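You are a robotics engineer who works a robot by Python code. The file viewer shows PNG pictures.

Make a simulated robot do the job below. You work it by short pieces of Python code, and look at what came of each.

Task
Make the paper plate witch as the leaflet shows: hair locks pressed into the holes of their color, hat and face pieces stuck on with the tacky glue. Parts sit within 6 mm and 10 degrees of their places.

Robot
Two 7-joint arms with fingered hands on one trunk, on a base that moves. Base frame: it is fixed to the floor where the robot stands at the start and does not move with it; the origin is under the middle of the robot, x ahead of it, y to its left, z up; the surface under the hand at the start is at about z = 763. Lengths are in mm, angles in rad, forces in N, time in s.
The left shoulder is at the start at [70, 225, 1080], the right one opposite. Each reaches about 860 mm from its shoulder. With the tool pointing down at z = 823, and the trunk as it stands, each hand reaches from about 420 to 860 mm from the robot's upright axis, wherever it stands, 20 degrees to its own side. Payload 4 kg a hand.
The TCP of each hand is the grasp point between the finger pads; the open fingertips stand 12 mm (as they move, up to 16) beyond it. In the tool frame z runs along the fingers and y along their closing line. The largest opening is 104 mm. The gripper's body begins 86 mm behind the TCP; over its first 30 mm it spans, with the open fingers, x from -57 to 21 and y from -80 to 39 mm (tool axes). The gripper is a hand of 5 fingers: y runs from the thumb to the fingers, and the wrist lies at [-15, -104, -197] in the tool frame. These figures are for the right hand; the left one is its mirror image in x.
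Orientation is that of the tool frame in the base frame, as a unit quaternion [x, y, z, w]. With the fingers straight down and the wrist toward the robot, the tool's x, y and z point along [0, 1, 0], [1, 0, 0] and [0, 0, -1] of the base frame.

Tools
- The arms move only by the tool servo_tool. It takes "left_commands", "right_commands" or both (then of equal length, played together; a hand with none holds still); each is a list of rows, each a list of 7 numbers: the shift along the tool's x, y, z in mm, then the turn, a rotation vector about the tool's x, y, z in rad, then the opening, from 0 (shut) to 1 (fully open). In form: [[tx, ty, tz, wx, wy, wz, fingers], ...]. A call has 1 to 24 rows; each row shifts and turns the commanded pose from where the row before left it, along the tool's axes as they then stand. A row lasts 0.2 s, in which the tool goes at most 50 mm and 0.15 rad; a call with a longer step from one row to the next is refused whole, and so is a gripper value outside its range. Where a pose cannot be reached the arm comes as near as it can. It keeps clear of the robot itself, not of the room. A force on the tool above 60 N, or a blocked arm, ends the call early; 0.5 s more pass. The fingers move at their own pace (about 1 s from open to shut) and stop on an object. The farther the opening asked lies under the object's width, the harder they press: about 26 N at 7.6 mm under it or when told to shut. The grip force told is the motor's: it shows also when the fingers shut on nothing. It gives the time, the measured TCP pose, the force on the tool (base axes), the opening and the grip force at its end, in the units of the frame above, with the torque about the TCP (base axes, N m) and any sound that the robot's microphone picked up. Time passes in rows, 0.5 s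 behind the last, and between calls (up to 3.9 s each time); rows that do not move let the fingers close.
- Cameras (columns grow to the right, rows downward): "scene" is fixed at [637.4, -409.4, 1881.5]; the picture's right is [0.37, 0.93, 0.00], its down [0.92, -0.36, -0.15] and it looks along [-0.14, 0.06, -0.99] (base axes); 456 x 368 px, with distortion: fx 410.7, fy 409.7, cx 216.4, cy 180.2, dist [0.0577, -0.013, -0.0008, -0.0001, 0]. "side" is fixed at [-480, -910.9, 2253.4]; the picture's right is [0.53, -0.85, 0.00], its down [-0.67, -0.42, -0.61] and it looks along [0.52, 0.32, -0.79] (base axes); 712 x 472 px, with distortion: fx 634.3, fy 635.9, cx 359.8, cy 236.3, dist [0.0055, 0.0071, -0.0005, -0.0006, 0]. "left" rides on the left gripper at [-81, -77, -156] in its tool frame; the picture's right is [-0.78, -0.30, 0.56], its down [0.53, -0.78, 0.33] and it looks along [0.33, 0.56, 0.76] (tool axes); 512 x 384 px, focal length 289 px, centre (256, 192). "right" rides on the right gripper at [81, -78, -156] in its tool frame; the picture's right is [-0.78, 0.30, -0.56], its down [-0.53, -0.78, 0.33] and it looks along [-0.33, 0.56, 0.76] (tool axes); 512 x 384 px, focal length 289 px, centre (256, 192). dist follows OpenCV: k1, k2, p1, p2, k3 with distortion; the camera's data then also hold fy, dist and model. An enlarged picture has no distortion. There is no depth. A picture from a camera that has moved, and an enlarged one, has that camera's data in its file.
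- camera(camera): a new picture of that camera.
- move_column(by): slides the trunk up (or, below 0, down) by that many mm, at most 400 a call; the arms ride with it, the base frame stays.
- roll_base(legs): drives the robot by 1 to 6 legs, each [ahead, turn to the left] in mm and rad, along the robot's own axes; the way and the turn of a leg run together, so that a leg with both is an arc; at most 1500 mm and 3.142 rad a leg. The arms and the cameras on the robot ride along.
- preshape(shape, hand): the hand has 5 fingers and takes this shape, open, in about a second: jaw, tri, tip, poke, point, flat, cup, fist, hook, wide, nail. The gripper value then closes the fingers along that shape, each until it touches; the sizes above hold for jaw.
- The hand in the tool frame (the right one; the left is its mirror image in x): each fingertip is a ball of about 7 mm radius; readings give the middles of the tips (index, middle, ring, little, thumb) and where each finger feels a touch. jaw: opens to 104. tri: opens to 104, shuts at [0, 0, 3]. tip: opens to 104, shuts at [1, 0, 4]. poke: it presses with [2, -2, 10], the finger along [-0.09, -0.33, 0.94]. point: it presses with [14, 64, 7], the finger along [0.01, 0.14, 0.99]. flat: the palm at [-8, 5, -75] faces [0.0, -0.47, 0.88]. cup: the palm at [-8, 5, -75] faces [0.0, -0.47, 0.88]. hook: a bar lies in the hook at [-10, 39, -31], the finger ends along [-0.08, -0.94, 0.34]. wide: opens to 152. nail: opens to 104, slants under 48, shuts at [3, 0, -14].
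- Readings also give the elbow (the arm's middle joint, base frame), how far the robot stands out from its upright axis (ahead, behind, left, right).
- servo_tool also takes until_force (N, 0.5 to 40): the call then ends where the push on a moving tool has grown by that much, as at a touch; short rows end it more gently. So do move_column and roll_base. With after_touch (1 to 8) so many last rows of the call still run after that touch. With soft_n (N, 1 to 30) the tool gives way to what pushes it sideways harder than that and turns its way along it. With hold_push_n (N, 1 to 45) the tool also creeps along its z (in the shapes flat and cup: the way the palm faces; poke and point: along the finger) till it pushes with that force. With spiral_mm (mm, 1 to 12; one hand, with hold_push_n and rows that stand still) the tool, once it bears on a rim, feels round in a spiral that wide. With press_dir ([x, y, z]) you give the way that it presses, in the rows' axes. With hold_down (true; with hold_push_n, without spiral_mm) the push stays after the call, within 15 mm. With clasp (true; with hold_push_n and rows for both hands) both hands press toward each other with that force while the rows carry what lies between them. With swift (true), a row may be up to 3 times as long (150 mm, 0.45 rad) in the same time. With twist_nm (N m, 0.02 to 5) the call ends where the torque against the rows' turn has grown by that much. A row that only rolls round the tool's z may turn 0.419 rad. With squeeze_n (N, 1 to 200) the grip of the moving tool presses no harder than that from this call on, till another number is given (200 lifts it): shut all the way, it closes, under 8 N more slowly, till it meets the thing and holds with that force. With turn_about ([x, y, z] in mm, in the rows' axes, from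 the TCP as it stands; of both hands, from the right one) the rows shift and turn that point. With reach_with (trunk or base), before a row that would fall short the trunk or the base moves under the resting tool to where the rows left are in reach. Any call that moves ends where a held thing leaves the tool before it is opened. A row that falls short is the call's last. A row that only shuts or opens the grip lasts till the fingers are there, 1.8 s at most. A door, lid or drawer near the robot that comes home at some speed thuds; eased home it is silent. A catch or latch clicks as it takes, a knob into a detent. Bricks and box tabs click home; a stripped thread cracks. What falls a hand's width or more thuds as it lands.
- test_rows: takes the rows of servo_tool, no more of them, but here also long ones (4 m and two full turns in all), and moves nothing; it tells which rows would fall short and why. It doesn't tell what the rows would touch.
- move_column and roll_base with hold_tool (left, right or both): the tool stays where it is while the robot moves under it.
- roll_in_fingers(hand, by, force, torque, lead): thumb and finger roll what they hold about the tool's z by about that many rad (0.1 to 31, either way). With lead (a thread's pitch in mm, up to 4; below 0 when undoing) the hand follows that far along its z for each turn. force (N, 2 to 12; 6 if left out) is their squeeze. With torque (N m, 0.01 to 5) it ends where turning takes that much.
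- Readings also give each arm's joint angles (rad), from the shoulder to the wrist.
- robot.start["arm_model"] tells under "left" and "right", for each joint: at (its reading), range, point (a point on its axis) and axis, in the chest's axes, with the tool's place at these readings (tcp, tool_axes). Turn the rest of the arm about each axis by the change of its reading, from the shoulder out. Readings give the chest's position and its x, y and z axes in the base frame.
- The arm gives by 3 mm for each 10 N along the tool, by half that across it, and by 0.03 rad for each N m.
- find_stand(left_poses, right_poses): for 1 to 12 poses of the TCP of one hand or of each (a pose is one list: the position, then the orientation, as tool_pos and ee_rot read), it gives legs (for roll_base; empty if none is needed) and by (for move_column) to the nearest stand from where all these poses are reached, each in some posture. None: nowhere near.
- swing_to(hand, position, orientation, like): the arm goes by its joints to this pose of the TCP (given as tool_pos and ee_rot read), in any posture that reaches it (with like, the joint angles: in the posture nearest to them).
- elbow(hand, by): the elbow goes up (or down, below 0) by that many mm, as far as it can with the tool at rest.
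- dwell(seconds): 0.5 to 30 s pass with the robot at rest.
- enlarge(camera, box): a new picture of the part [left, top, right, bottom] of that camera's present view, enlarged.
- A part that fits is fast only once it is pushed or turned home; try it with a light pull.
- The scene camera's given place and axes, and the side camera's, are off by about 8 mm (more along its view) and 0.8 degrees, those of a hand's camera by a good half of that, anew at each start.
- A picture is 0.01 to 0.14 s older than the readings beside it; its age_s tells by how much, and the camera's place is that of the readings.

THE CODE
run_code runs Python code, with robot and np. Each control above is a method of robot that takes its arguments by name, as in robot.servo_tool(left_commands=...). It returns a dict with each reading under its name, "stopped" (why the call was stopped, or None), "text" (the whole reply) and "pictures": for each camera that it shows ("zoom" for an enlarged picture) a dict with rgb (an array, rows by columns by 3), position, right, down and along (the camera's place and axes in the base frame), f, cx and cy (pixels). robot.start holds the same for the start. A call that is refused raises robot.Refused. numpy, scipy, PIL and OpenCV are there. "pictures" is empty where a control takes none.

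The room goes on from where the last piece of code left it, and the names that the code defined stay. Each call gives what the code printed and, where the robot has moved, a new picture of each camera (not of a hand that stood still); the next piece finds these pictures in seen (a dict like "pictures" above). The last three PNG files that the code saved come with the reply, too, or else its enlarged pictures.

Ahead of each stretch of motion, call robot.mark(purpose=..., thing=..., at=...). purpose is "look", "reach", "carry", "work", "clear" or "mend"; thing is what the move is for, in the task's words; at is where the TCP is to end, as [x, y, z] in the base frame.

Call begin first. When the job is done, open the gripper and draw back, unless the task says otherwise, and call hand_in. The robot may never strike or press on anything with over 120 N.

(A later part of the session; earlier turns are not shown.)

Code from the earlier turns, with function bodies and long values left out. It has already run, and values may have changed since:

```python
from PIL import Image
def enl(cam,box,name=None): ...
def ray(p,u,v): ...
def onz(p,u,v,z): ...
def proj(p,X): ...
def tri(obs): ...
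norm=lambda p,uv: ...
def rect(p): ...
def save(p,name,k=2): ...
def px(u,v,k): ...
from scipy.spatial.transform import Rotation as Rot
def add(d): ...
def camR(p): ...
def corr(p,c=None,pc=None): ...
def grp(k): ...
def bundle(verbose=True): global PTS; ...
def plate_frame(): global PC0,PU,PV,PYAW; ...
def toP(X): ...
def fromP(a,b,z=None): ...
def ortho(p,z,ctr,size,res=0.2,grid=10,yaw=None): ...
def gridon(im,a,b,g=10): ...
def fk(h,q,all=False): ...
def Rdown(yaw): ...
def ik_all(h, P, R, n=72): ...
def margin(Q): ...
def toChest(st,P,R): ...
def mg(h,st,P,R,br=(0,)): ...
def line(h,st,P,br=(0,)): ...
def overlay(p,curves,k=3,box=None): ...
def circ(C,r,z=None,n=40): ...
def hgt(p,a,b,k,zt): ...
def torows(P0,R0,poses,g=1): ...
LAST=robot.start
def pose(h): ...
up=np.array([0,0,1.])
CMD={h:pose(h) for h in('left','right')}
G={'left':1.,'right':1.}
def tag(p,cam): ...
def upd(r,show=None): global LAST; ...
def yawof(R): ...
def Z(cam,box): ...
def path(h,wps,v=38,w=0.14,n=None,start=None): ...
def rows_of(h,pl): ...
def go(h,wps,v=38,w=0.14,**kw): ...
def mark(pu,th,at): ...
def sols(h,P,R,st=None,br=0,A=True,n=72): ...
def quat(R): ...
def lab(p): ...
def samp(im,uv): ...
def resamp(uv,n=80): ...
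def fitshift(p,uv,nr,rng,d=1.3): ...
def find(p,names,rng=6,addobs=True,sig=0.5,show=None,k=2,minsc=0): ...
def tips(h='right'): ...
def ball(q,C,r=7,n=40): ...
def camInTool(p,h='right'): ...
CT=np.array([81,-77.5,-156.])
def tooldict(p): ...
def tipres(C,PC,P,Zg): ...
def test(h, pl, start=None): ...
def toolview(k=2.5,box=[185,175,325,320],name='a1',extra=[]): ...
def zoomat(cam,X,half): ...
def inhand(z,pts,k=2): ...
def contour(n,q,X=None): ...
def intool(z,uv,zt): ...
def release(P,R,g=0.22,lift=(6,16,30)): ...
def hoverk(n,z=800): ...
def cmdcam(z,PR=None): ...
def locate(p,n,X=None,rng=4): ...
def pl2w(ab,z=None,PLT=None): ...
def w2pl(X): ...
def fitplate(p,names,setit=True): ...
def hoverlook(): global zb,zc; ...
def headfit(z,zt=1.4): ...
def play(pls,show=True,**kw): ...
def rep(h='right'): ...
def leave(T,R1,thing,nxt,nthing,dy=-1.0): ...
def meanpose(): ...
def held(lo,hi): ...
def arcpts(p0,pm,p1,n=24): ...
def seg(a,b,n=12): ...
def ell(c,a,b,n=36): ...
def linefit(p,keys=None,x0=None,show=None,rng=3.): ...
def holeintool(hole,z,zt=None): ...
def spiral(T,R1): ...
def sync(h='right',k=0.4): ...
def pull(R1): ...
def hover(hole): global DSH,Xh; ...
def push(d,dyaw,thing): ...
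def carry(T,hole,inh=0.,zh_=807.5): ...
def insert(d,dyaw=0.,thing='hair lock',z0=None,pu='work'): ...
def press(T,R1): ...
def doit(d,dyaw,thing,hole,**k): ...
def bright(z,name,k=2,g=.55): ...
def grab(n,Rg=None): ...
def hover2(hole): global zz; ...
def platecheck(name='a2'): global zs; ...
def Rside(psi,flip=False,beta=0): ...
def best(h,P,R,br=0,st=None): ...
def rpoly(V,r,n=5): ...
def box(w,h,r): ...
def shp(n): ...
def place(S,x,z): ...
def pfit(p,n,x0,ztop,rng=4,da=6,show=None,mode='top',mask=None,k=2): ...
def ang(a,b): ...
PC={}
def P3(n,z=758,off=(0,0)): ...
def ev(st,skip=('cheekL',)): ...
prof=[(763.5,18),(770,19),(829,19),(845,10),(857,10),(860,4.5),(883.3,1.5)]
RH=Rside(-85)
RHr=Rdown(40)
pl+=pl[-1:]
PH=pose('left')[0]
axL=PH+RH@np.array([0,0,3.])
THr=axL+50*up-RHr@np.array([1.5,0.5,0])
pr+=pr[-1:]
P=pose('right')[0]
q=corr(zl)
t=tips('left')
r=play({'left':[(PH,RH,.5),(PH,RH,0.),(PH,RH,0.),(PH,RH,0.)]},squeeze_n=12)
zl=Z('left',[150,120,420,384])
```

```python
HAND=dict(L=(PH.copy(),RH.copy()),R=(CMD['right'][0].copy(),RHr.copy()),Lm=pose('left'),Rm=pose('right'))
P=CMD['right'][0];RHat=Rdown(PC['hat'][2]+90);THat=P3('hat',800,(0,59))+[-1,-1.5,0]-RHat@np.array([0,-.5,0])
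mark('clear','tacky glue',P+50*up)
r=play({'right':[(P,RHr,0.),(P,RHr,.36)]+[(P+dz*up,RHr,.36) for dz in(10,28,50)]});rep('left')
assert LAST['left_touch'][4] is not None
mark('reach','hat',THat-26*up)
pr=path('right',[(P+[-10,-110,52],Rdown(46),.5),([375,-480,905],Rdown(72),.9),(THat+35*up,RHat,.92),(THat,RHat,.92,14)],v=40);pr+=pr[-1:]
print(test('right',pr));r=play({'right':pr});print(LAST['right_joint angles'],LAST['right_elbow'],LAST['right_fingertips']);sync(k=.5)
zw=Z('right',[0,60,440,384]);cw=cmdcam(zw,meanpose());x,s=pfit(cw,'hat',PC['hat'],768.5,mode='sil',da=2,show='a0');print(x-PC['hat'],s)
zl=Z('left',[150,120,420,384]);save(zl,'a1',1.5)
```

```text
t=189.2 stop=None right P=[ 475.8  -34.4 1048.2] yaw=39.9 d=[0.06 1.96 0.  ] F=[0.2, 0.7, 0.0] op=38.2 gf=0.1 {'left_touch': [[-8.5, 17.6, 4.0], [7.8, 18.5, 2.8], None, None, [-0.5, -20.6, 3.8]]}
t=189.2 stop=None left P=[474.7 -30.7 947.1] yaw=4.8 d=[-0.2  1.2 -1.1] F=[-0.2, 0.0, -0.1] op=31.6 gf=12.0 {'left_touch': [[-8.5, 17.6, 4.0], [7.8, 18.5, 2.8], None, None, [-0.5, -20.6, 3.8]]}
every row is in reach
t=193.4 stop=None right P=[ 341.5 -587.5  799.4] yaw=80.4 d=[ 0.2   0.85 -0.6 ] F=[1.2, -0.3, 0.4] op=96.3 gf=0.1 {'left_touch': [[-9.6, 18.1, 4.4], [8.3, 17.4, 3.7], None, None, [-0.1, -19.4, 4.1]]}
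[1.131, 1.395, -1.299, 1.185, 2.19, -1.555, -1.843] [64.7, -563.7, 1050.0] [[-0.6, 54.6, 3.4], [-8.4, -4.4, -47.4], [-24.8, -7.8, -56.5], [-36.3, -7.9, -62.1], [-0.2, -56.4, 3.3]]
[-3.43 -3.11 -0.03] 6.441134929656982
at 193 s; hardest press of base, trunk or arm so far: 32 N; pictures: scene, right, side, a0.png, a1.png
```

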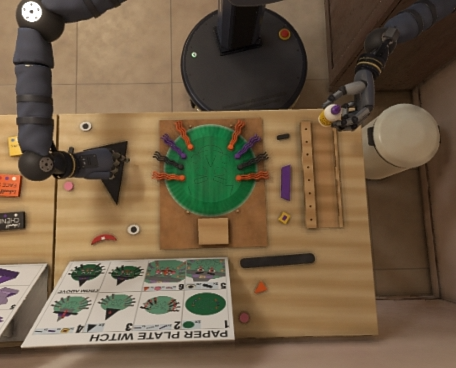

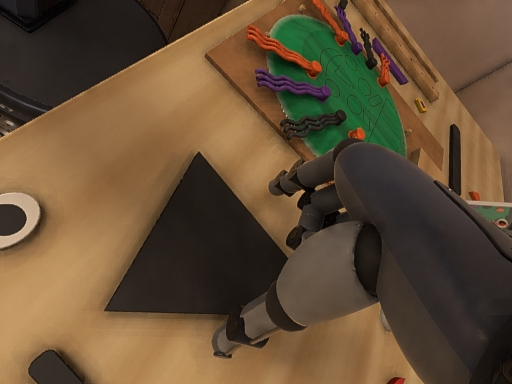

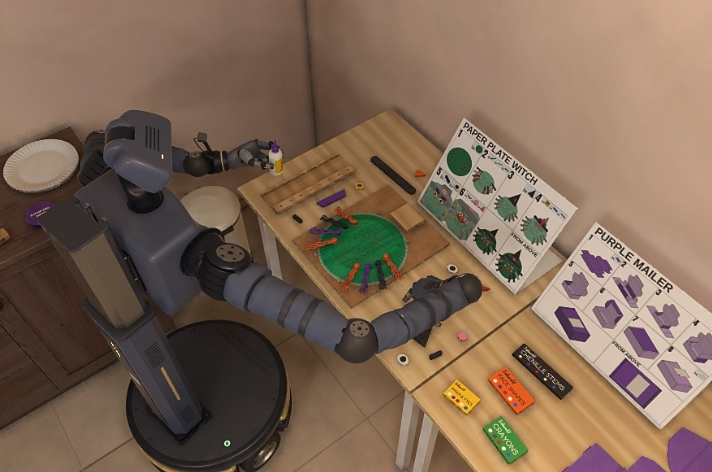

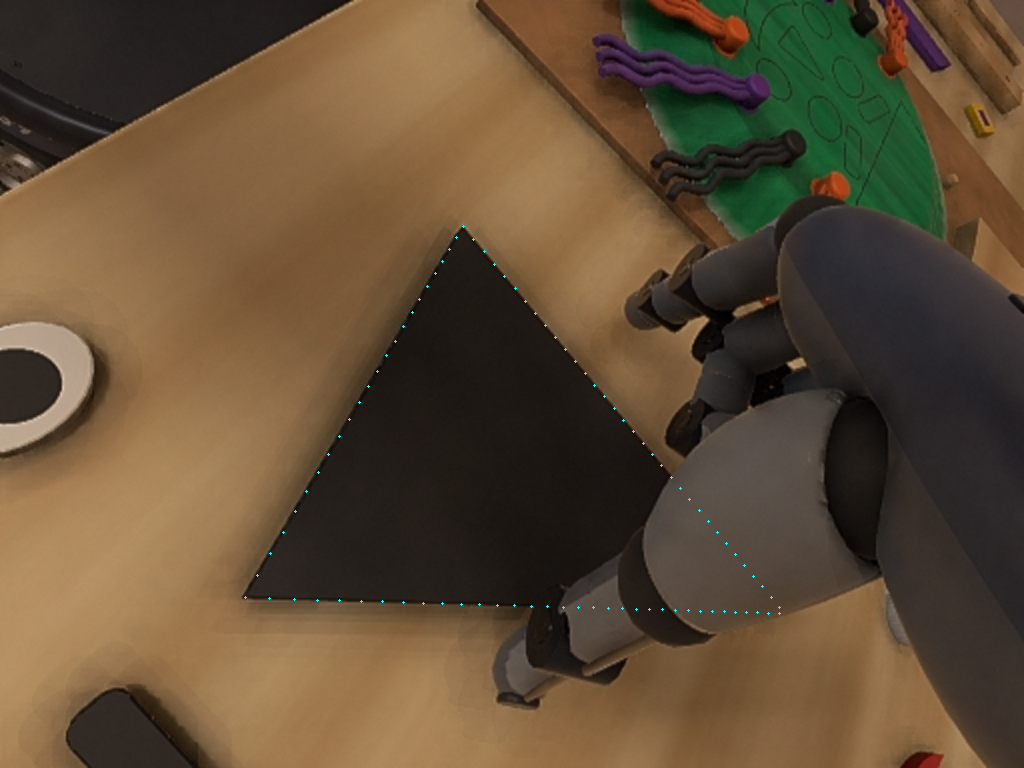

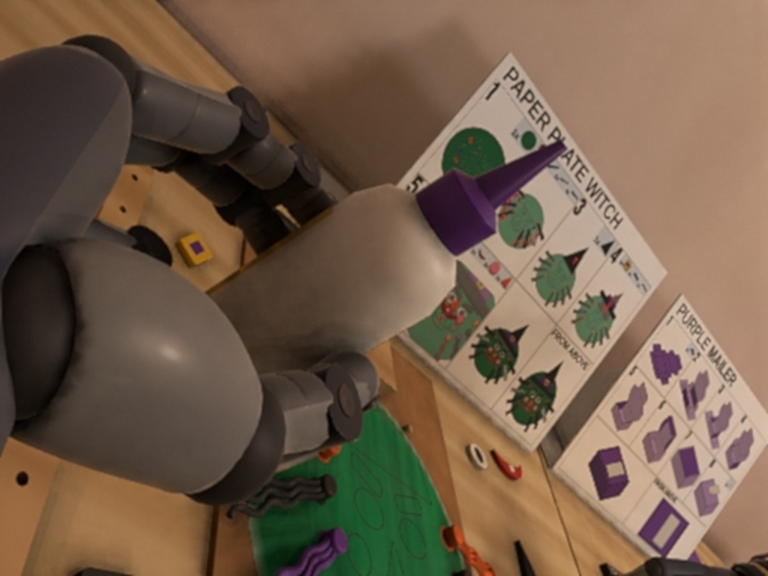

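```python
XH=x.copy();THat=(place(np.array([[0,59.]]),XH,0)[0]-RHat@np.array([-0.3,-.8,0]))
r=play({'right':[(THat+z*up,RHat,.92) for z in (790,782,778,776,774,772,770,768)]},until_force=3.5)
print(LAST['right_fingertips'])
zw=Z('right',[170,140,380,384]);bright(zw,'a0',2,.7)
zs=zoomat('side',pose('right')[0],32);bright(zs,'a1',1.5,.7)
```

```text
t=195.8 stop=None right P=[ 339.8 -589.7  769.7] yaw=80.8 d=[ 1.18 -0.05  1.7 ] F=[-1.1, -0.9, 4.1] op=96.3 gf=0.0 {'left_touch': [[-9.2, 18.5, 3.6], [8.5, 17.3, 2.4], None, None, [0.1, -19.5, 4.4]], 'right_touch': [[-0.3, 54.3, 8.7], None, None, None, [0.1, -55.8, 8.4]]}
[[-0.6, 54.6, 3.4], [-8.4, -4.4, -47.4], [-24.8, -7.8, -56.5], [-36.3, -7.9, -62.1], [-0.2, -56.4, 3.3]]
at 196 s; hardest press of base, trunk or arm so far: 32 N; pictures: scene, right, side, a0.png, a1.png
```

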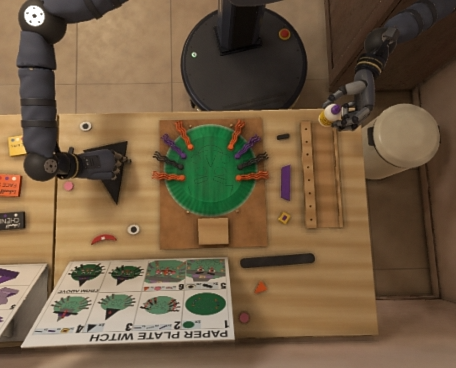

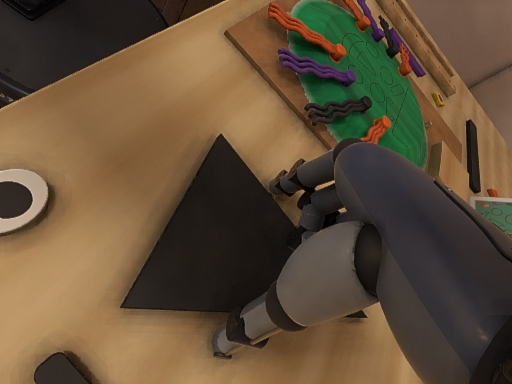

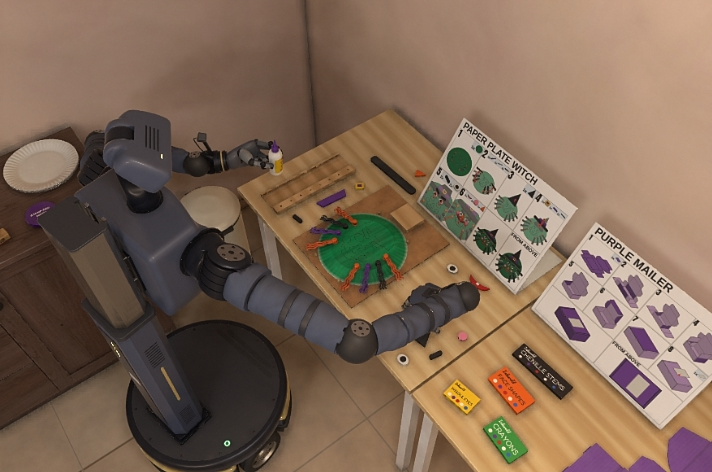

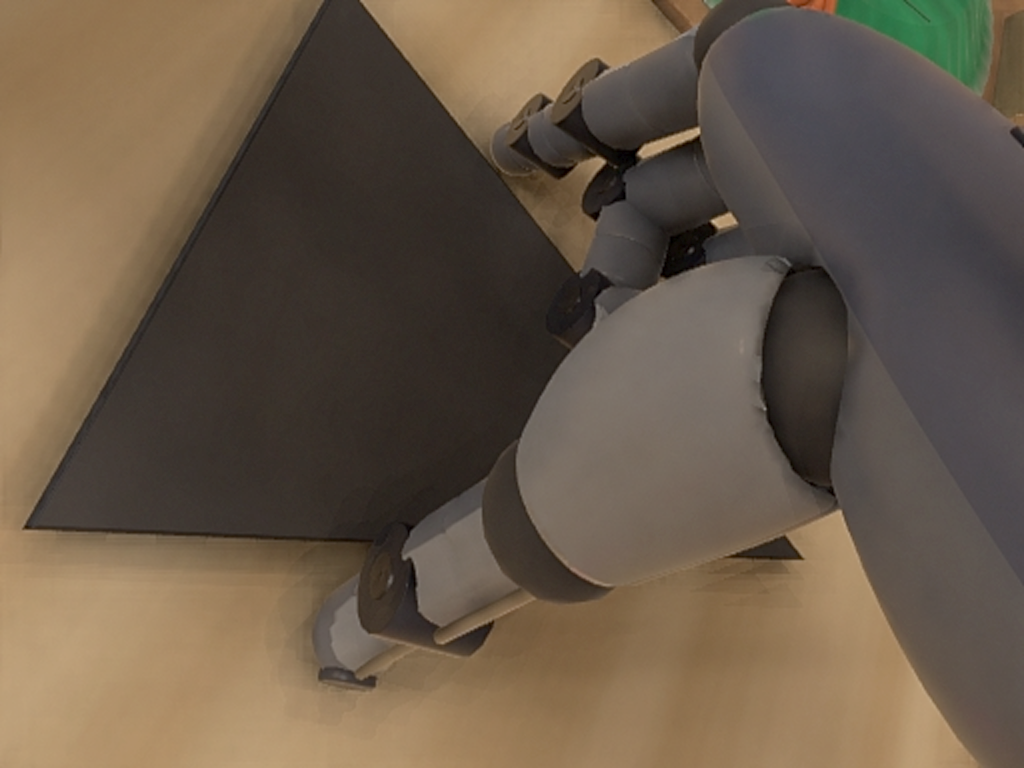

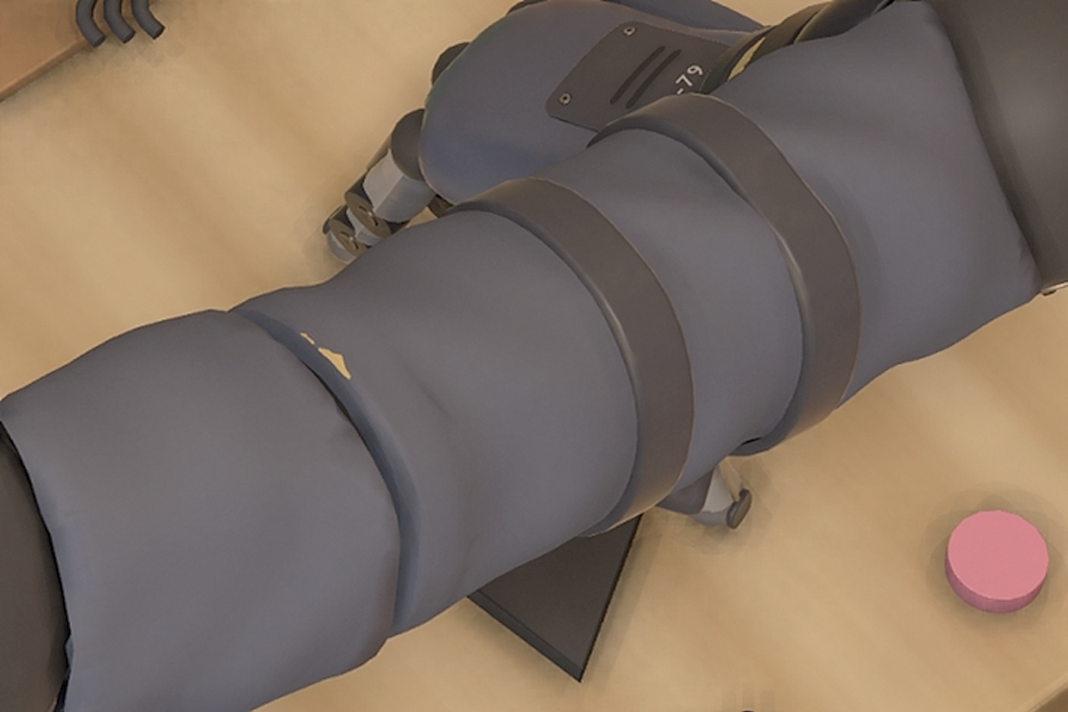

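```python
P=CMD['right'][0].copy()
r=play({'right':[(P,RHat,.92),(P,RHat,.66),(P,RHat,.66),(P,RHat,.66)]},squeeze_n=7,hold_push_n=3);print(LAST['right_fingertips'])
zw=Z('right',[90,100,400,384]);save(zw,'a0',2)
if held(70,95):
    P=CMD['right'][0].copy()
    mark('carry','hat',pl2w((0,105.4),792))
    r=play({'right':[(P+dz*up,RHat,.66) for dz in (3,7,13,20)]})
    zw=Z('right',[90,100,400,384]);save(zw,'a1',2)
```

```text
t=197.1 stop=None right P=[ 340.7 -588.5  770.8] yaw=80.8 d=[2.08 1.15 0.  ] F=[1.4, 0.3, 4.9] op=77.6 gf=6.7 {'left_touch': [[-8.8, 18.6, 3.7], [8.2, 18.5, 2.9], None, None, [0.3, -19.9, 4.3]], 'right_touch': [[2.6, 43.8, 6.2], None, None, None, [3.1, -43.5, 6.3]]}
[[0.4, 47.0, 3.9], [-8.3, -4.3, -52.2], [-25.4, -6.6, -59.7], [-35.4, -8.0, -65.6], [-0.3, -46.7, 2.8]]
t=198.3 stop=None right P=[ 338.4 -587.8  788.9] yaw=80.8 d=[-0.22  1.85 -1.9 ] F=[0.2, -1.0, -0.7] op=75.5 gf=7.2 {'left_touch': [[-8.7, 17.8, 4.3], [8.2, 18.5, 3.0], None, None, [-0.5, -20.3, 4.3]], 'right_touch': [[1.1, 41.7, 3.3], None, None, None, [1.9, -40.3, 3.9]]}
at 198 s; hardest press of base, trunk or arm so far: 32 N; pictures: scene, right, side, a0.png, a1.png
```

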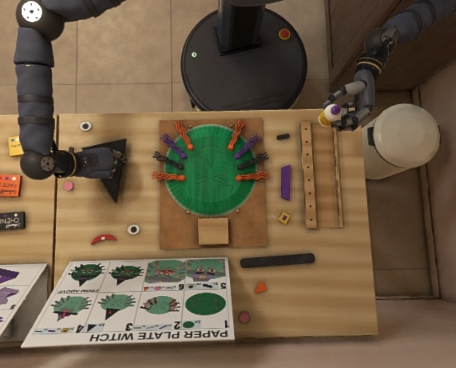

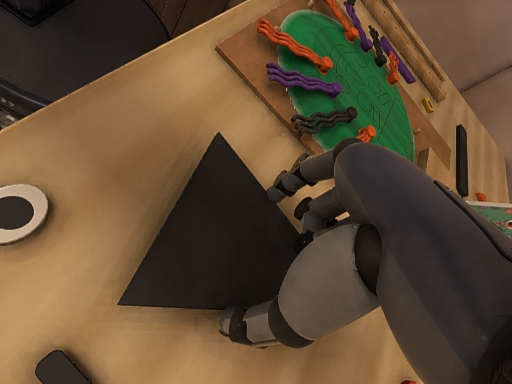

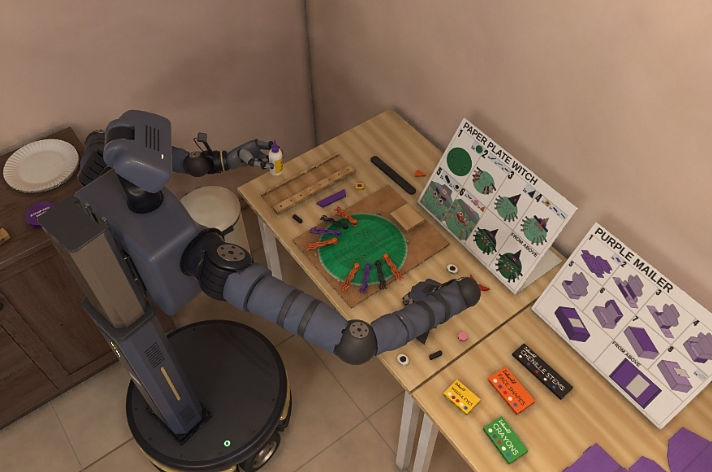

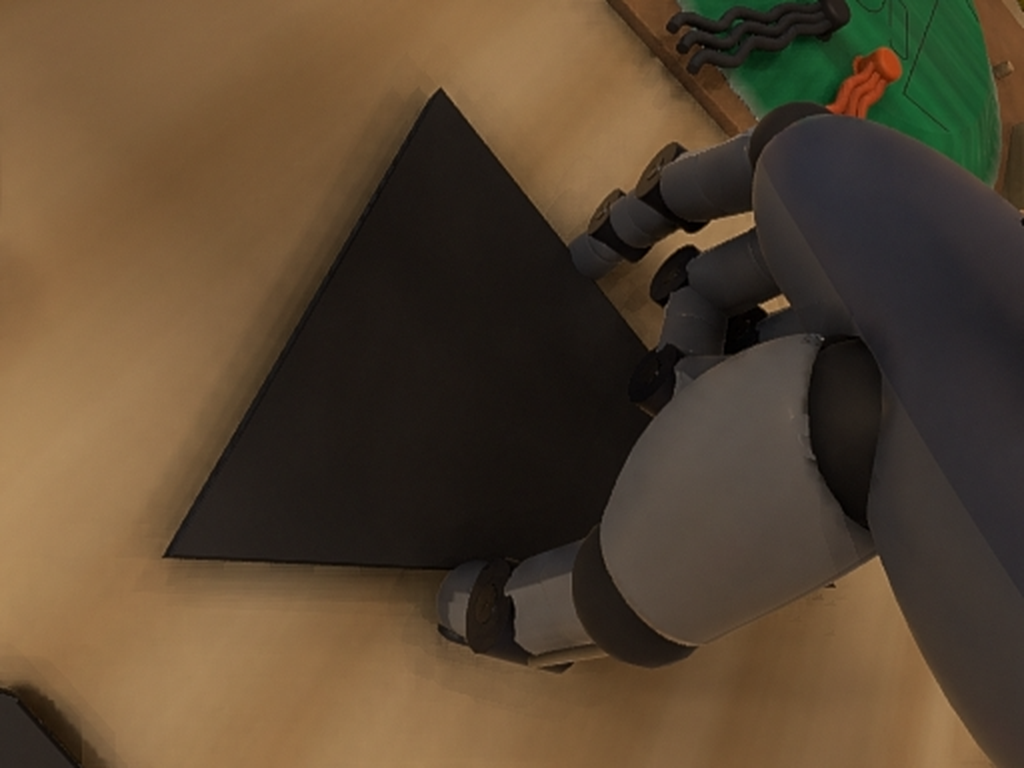

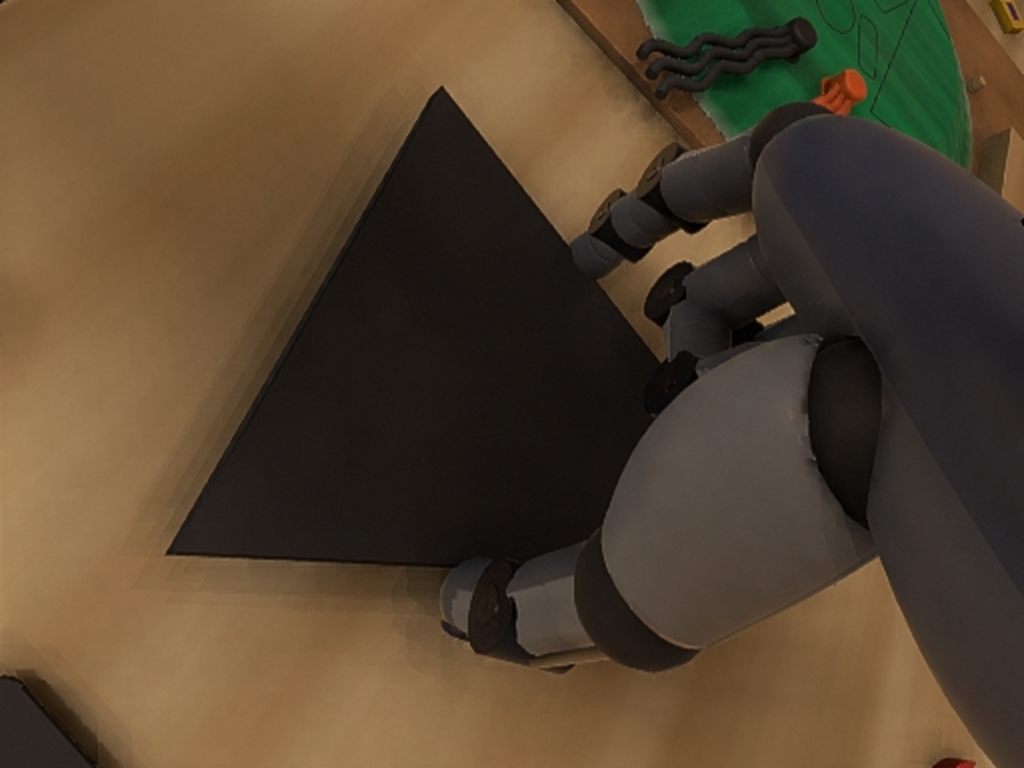

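```python
CTL=CT*[-1,1,1];CRL=camR(dict(right=[-0.776,-0.296,0.5567],down=[0.535,-0.7765,0.333],along=[0.3336,0.5563,0.761]))
def tooldictL(p): return dict(position=CTL,right=CRL[:,0],down=CRL[:,1],along=CRL[:,2],f=p['f'],cx=p['cx'],cy=p['cy'],cam='left',pid='tool',rgb=p['rgb'])
q=corr(tooldictL(zl));d=ray(q,*px(563,143,1.5));o=q['position'];X0=np.array([-80.5,-.8,3.5]);NOZ=o+d*((X0-o)@d);print(NOZ)
NOZ=(NOZ+X0)/2
WL=np.array([15,-104,-197.]);HA=np.array([0,.602,.7985])
def Rhand(head,pitch,roll):
    # hand axis at heading/pitch(down); roll 0 = palm down, +90 = handshake (left), -90 = nozzle down
    a=np.array([np.cos(np.radians(head))*np.cos(np.radians(pitch)),np.sin(np.radians(head))*np.cos(np.radians(pitch)),-np.sin(np.radians(pitch))])
    l=np.cross(up,a);l/=np.linalg.norm(l);B=np.array([l,np.cross(a,l),a]).T
    Bt=np.array([[1,0,0],np.cross(HA,[1,0,0]),HA]).T
    return B@Rot.from_euler('z',-roll,degrees=True).as_matrix()@Bt.T
print(np.degrees(Rot.from_matrix(Rhand(-48,0,90)@RH.T).magnitude()))
def dabinfo(R,ab=(0,66),z=783):
    P=pl2w(ab,z)-R@NOZ;n=R@[-1,0,0]
    return f"tilt {np.degrees(np.arccos(-n[2])):.0f} cam {P+R@CTL} wrist {P+R@WL} "+best('left',P,R)
for hd in(-55,-65,-75):
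    for pt,ro in((15,-78),(20,-80),(15,-70)):
        print(hd,pt,ro,dabinfo(Rhand(hd,pt,ro)),'|',best('left',pl2w((41,-28))-Rhand(hd,pt,ro)@NOZ,Rhand(hd,pt,ro))[-6:])
```

```text
[-76.18   0.16   2.94]
0.013136816738504207
-55 15 -78 tilt 19 cam [ 394.79 -241.03  832.29] wrist [ 395.39 -213.09  936.3 ] 24 [ 1.2  -0.14 -1.6   1.34 -0.03 -0.71 -0.01] elbow [371.62 160.13 961.7 ] m 0.26 | m 0.21
-55 20 -80 tilt 22 cam [ 397.27 -244.81  845.49] wrist [ 400.51 -226.41  951.56] 23 [ 1.22 -0.18 -1.57  1.29  0.15 -0.73 -0.18] elbow [371.76 147.22 970.13] m 0.22 | m 0.17
-55 15 -70 tilt 25 cam [ 396.27 -241.47  836.82] wrist [ 407.05 -205.39  937.72] 26 [ 1.21 -0.11 -1.6   1.34 -0.02 -0.69  0.13] elbow [374.77 168.29 965.64] m 0.29 | m 0.24
-65 15 -78 tilt 19 cam [ 416.96 -221.38  832.29] wrist [ 422.4  -193.97  936.3 ] 28 [ 1.17 -0.08 -1.54  1.34  0.11 -0.49 -0.23] elbow [372.18 179.74 954.23] m 0.32 | m 0.29
-65 20 -80 tilt 22 cam [ 418.75 -225.53  845.49] wrist [ 425.13 -207.98  951.56] 26 [ 1.25 -0.12 -1.58  1.29  0.3  -0.52 -0.35] elbow [378.26 166.08 976.67] m 0.28 | m 0.25
-65 15 -70 tilt 25 cam [ 418.34 -222.07  836.82] wrist [ 435.22 -188.41  937.72] 28 [ 1.19 -0.06 -1.54  1.32  0.14 -0.46 -0.11] elbow [374.48 184.91 958.08] m 0.34 | m 0.31
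-75 15 -78 tilt 19 cam [ 442.21 -205.88  832.29] wrist [ 452.32 -179.83  936.3 ] 29 [ 1.2  -0.04 -1.54  1.3   0.47 -0.28 -0.59] elbow [376.66 192.05 961.46] m 0.36 | m 0.35
-75 20 -80 tilt 22 cam [ 443.24 -210.28  845.49] wrist [ 452.58 -194.1   951.56] 28 [ 1.27 -0.08 -1.59  1.26  0.66 -0.33 -0.73] elbow [382.35 178.34 982.88] m 0.32 | m 0.30
-75 15 -70 tilt 25 cam [ 443.45 -206.8   836.82] wrist [ 465.92 -176.58  937.72] 30 [ 1.21 -0.03 -1.54  1.26  0.57 -0.25 -0.55] elbow [378.18 193.6  965.05] m 0.37 | m 0.36
at 198 s; hardest press of base, trunk or arm so far: 32 N; pictures: none, as the robot has not moved
```

```python
NOZ=np.array([-79.,-0.2,3.2])
RD=Rhand(-62,20,-80)
def lwp(Wr,hd,pt,ro): R=Rhand(hd,pt,ro);return (np.array(Wr,float)-R@WL,R,0.)
W0=CMD['left'][0]+RH@WL;DH=pl2w((0,66),783+30)-RD@NOZ;W1=DH+RD@WL;print(W0,W1)
wps=[lwp(W0+[12,-25,45],-50,4,62),lwp(W0+[28,-110,85],-53,12,20),lwp((W0+W1)/2+[15,-70,70],-57,17,-25),lwp(W1+[0,20,22],-61,20,-66),(DH,RD,0.,20)]
pl=path('left',wps,v=34);print(len(pl),test('left',pl))
print(np.array([[*(P+R@NOZ),(P+R@CTL)[2]] for P,R,g in pl])[::3])
mark('carry','tacky glue',DH-30*up)
r=play({'left':pl[:9]});print(r['left_elbow'],r['left_joint angles'])
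```

```text
[354.13 155.29 933.2 ] [ 417.68 -213.1   982.18]
22 every row is in reach
[[ 468.23  -50.27 1031.09 1040.8 ]
 [ 449.88 -100.02 1025.28 1058.35]
 [ 436.24 -152.77  995.01 1050.17]
 [ 430.5  -206.56  955.99 1026.83]
 [ 436.85 -266.84  916.12  993.38]
 [ 455.47 -310.69  877.88  955.8 ]
 [ 486.15 -339.15  844.88  917.79]
 [ 518.17 -357.91  813.    876.11]]
t=200.6 stop=None left P=[ 485.3 -136.9  945.7] yaw=-33.5 d=[-1.75  0.56  0.85] F=[-0.9, 0.1, -0.2] op=30.9 gf=12.3 {'left_touch': [[-10.3, 17.9, 3.7], [9.0, 16.9, 3.7], None, None, [-0.6, -20.1, 4.6]], 'right_touch': [[0.3, 42.6, 4.1], None, None, None, [2.1, -40.8, 4.3]]}
[408.0, 353.8, 1028.1] [1.379, 0.674, -1.583, 2.231, 0.086, -0.812, 1.717]
at 201 s; hardest press of base, trunk or arm so far: 32 N; pictures: scene, left, side
```

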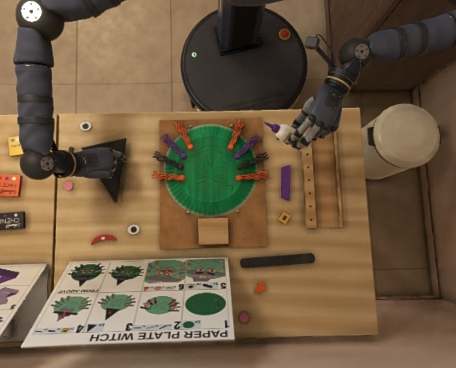

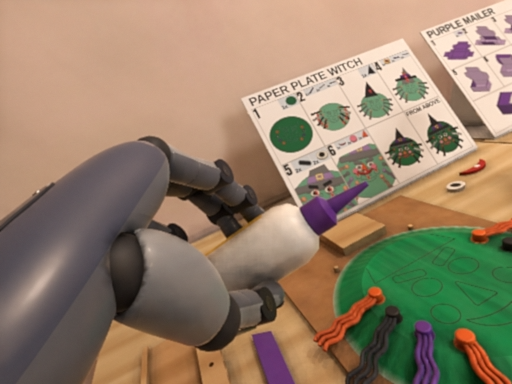

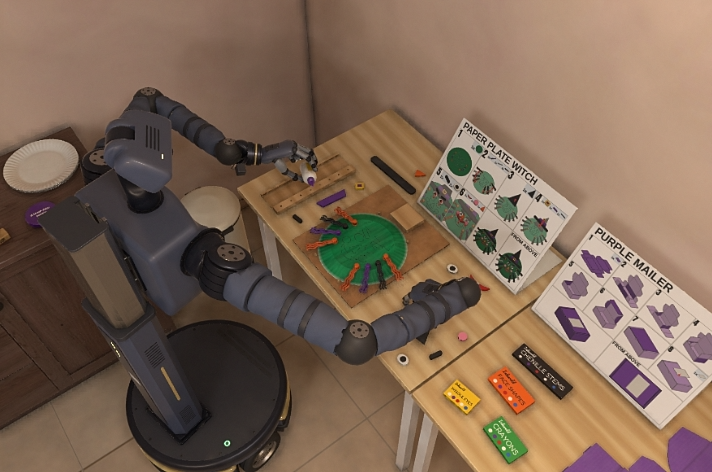

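```python
P,R=pose('left');Xn=P+R@NOZ;PRmid=(P.copy(),R.copy())
zn1=zoomat('scene',Xn+[25,25,0],25);zn2=zoomat('side',Xn,20)
Image.fromarray(overlay(zn1,[(Xn,(0,255,0))],2)).save('a0.png');Image.fromarray(overlay(zn2,[(Xn,(0,255,0))],1.5)).save('a1.png')
r=play({'left':pl[9:]+pl[-1:]});print(r['left_elbow'],r['left_joint angles'])
zl=Z('left',[250,100,470,300]);P,R=pose('left')
Image.fromarray(overlay(zl,[(P+R@NOZ,(0,255,0)),(circ(pl2w((0,66)),4),(255,255,0))],2)).save('a2.png')
```

```text
t=203.9 stop=None left P=[ 540.2 -373.5  886.4] yaw=-114.4 d=[ 0.25  0.52 -0.88] F=[0.5, -0.6, -0.9] op=32.2 gf=11.9 {'left_touch': [[-9.3, 18.1, 3.3], [9.1, 17.6, 2.4], None, None, [0.0, -20.0, 2.0]], 'right_touch': [[0.4, 42.4, 3.6], None, None, None, [2.2, -39.9, 4.4]]}
[414.1, 71.1, 1111.5] [1.702, -0.22, -2.033, 1.335, 0.197, -0.503, 0.445]
at 204 s; hardest press of base, trunk or arm so far: 32 N; pictures: scene, left, side, a0.png, a1.png, a2.png
```

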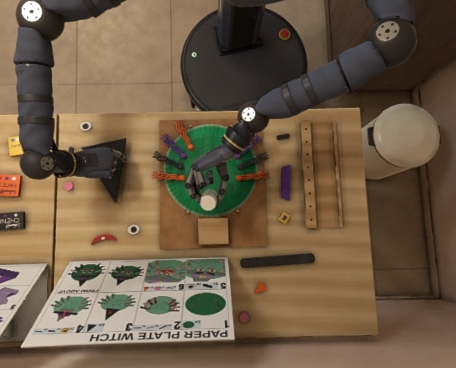

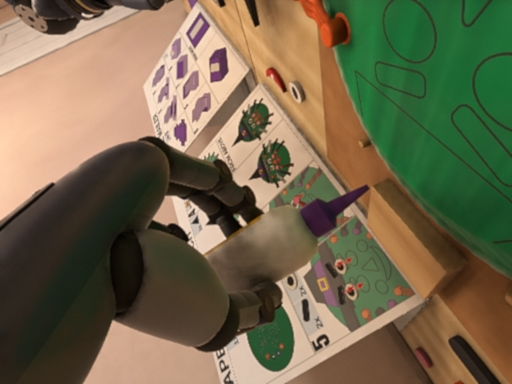

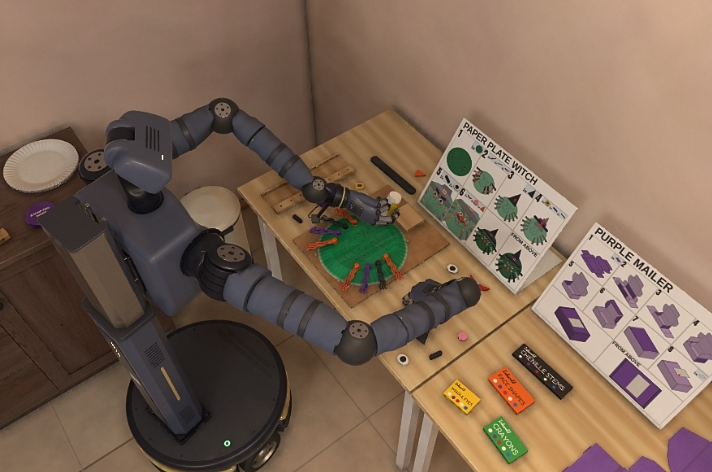

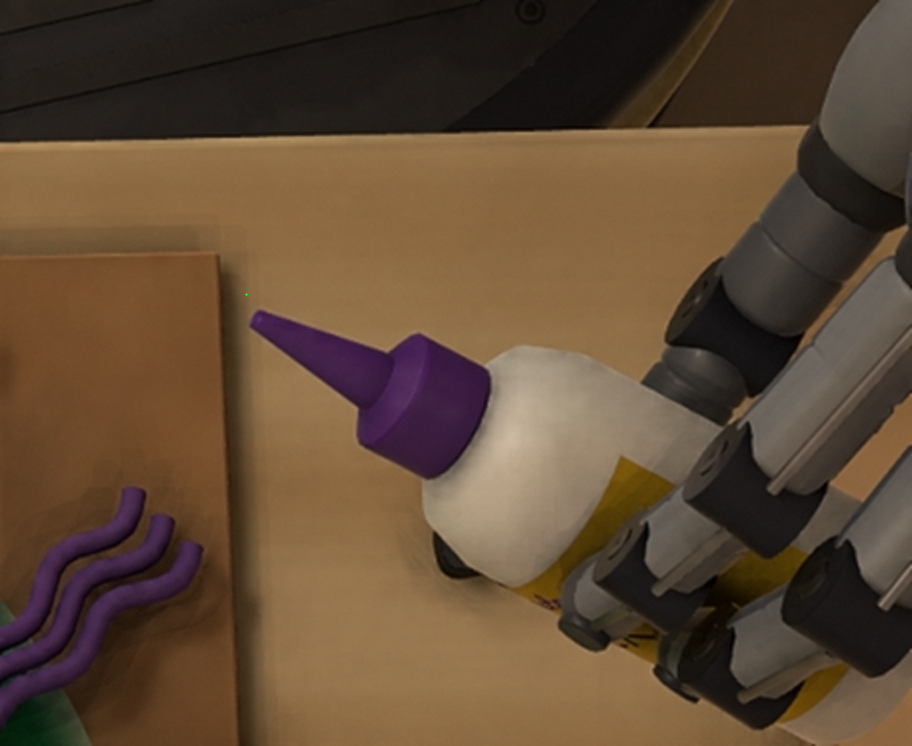

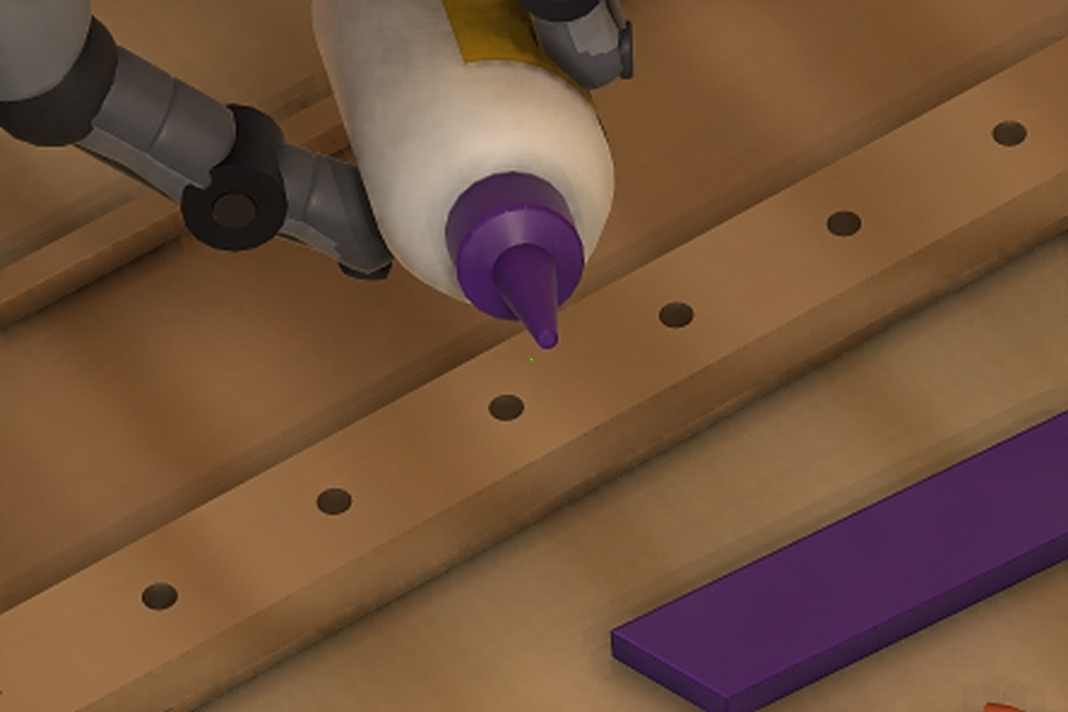

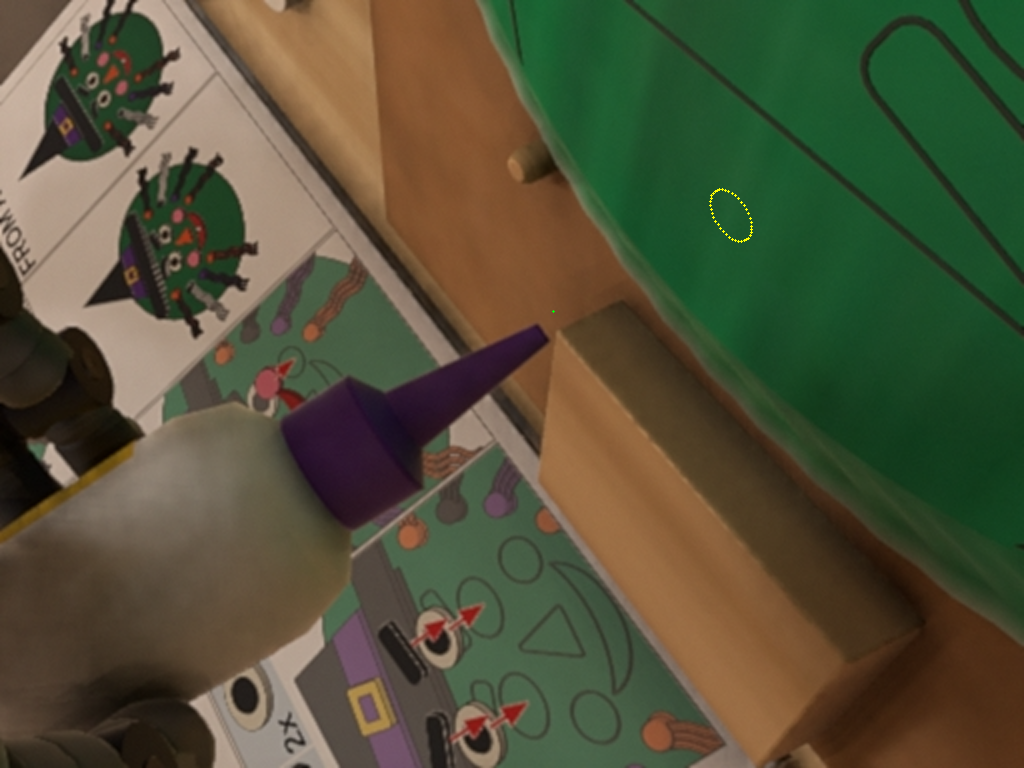

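```python
Xn=tri([(corr(zn1),*px(256,318,2)),(corr(zn2),*px(547,340,1.5))]);Nm=PRmid[1].T@(Xn-PRmid[0]);print(Nm)
NOZ=np.array([-78,Nm[1]-1.,Nm[2]])
P,R=pose('left');zs=zoomat('side',P,22);save(zs,'a0',1.8)
DP=pl2w((0,66),783.4)-RD@NOZ
mark('work','tacky glue',DP)
r=play({'left':[(DP+dz*up,RD,0.) for dz in (22,14,9,6,4,2,0,-2,-4,-6)]},until_force=2.0);P,R=pose('left');print('tip',P+R@NOZ)
zl=Z('left',[290,130,430,250]);save(zl,'a1',2)
```

```text
[-76.24   2.89   3.93]
t=206.5 stop=stopped in row 9 (le left P=[ 539.  -370.6  855.5] yaw=-114.4 d=[-0.85  1.05  0.  ] F=[0.3, -0.4, 0.5] op=32.2 gf=11.6 {'left_touch': [[-9.1, 17.7, 3.1], [9.4, 16.8, 3.3], None, None, [0.2, -19.9, 2.5]], 'right_touch': [[0.9, 41.7, 3.7], None, None, None, [1.0, -40.1, 4.1]]}
tip [ 517.55 -356.43  781.73]
at 206 s; hardest press of base, trunk or arm so far: 32 N; pictures: scene, left, side, a0.png, a1.png
```

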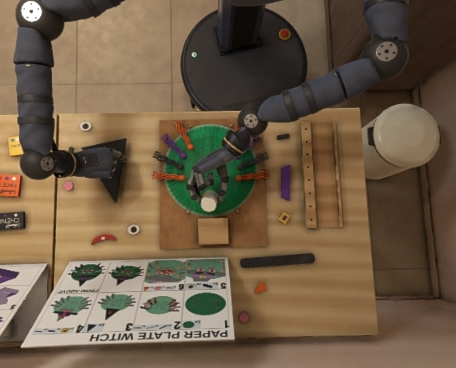

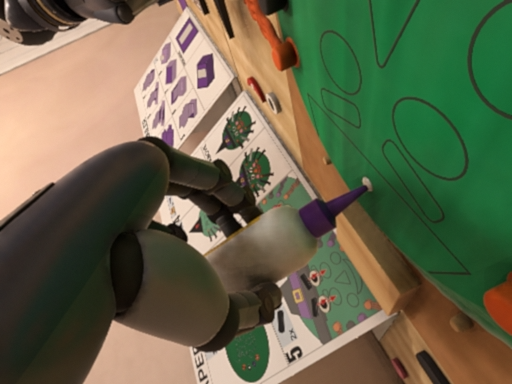

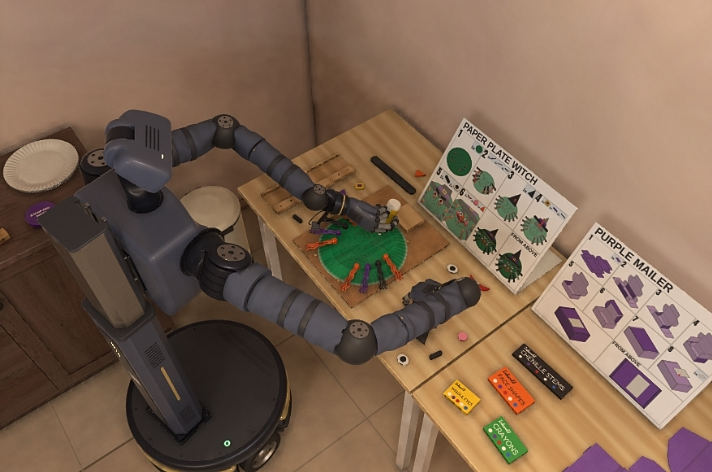

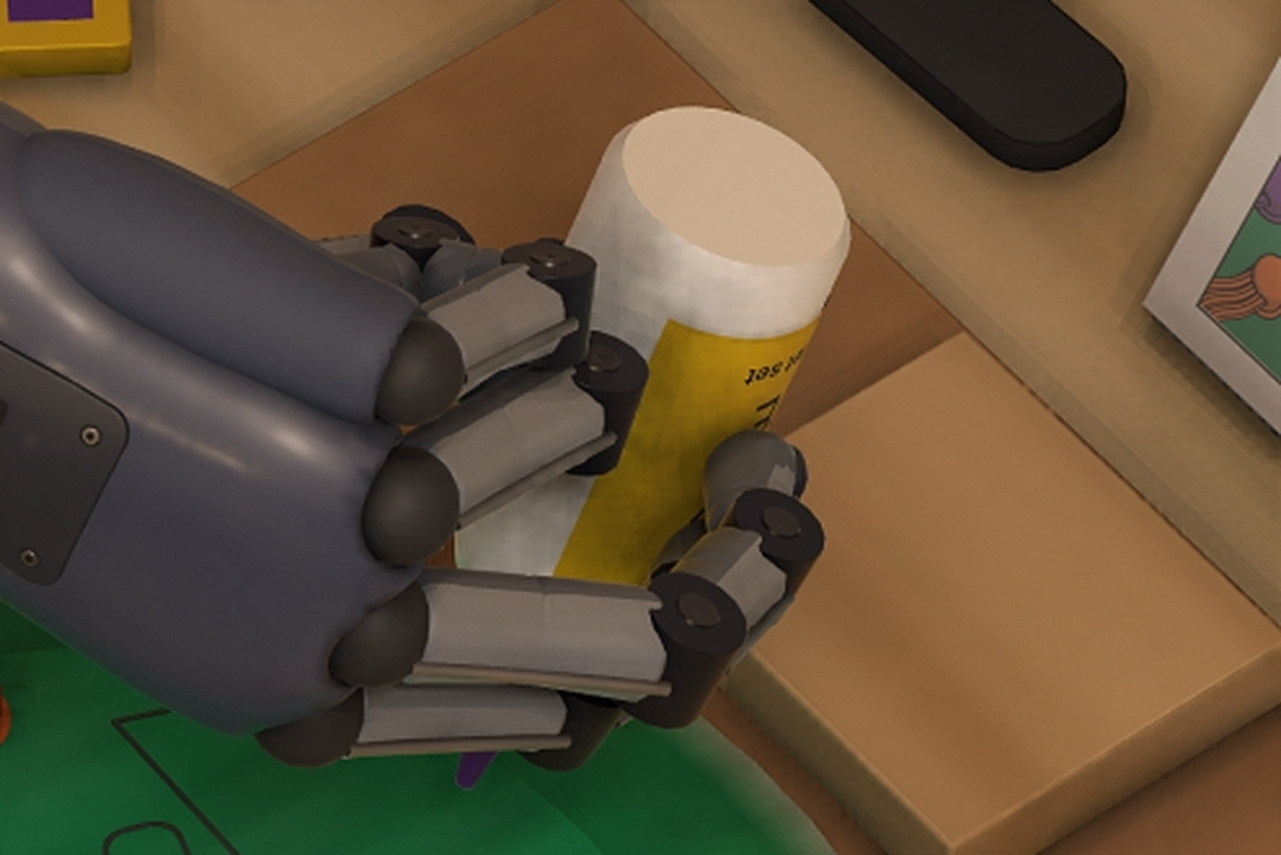

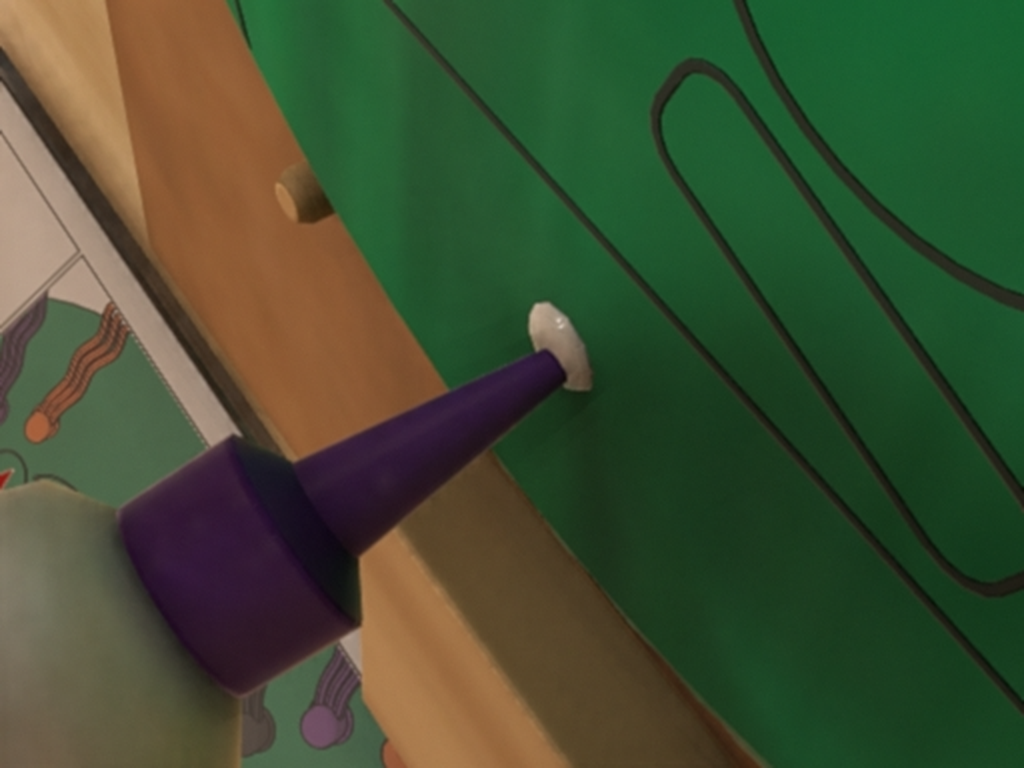

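```python
def cmdcamL(z,PR=None):
    P,R=PR or pose('left');M=R@CRL
    return dict(position=P+R@CTL,right=M[:,0],down=M[:,1],along=M[:,2],f=z['f'],cx=z['cx'],cy=z['cy'],cam='left',pid='cmd',rgb=z['rgb'])
def dab(ab,z,travel=True):
    DP=pl2w(ab,z)+LOFF-RD@NOZ
    if travel: play({'left':path('left',[(DP+9*up,RD,0.)],v=22)},show=False)
    pl=[(DP+dz*up,RD,0.) for dz in (5,2.5,0.5,-1.5,-3.5,-5.5)]
    rows=rows_of('left',pl);upv=(RD.T@up);rows+=[[*(upv*5),0,0,0,0.],[*(upv*6),0,0,0,0.]]
    r=upd(robot.servo_tool(left_commands=rows,until_force=1.6,after_touch=2))
    Pm=pose('left')[0];CMD['left']=(np.array([DP[0],DP[1],Pm[2]]),RD);print('dab',ab,'stop',(r['stopped'] or 'none')[:19],'tip z at touch',round((Pm+RD@NOZ)[2]-11,1),'d',(Pm-DP)[:2])
LOFF=np.zeros(3);NOZ=np.array([-76.6,NOZ[1],NOZ[2]])
P=CMD['left'][0]
mark('work','tacky glue',pl2w((34,59),783)-RD@NOZ)
play({'left':[(P+5*up,RD,0.),(P+10*up,RD,0.)]},show=False)
dab((34,59),783.2);dab((-34,59),783.2)
zl=Z('left',[250,20,512,330]);save(zl,'a1',2)
```

```text
dab (34, 59) stop none tip z at touch 784.1 d [-2.15  0.35]
dab (-34, 59) stop none tip z at touch 783.5 d [-0.33  1.63]
at 214 s; hardest press of base, trunk or arm so far: 32 N; pictures: scene, left, side, a1.png
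```

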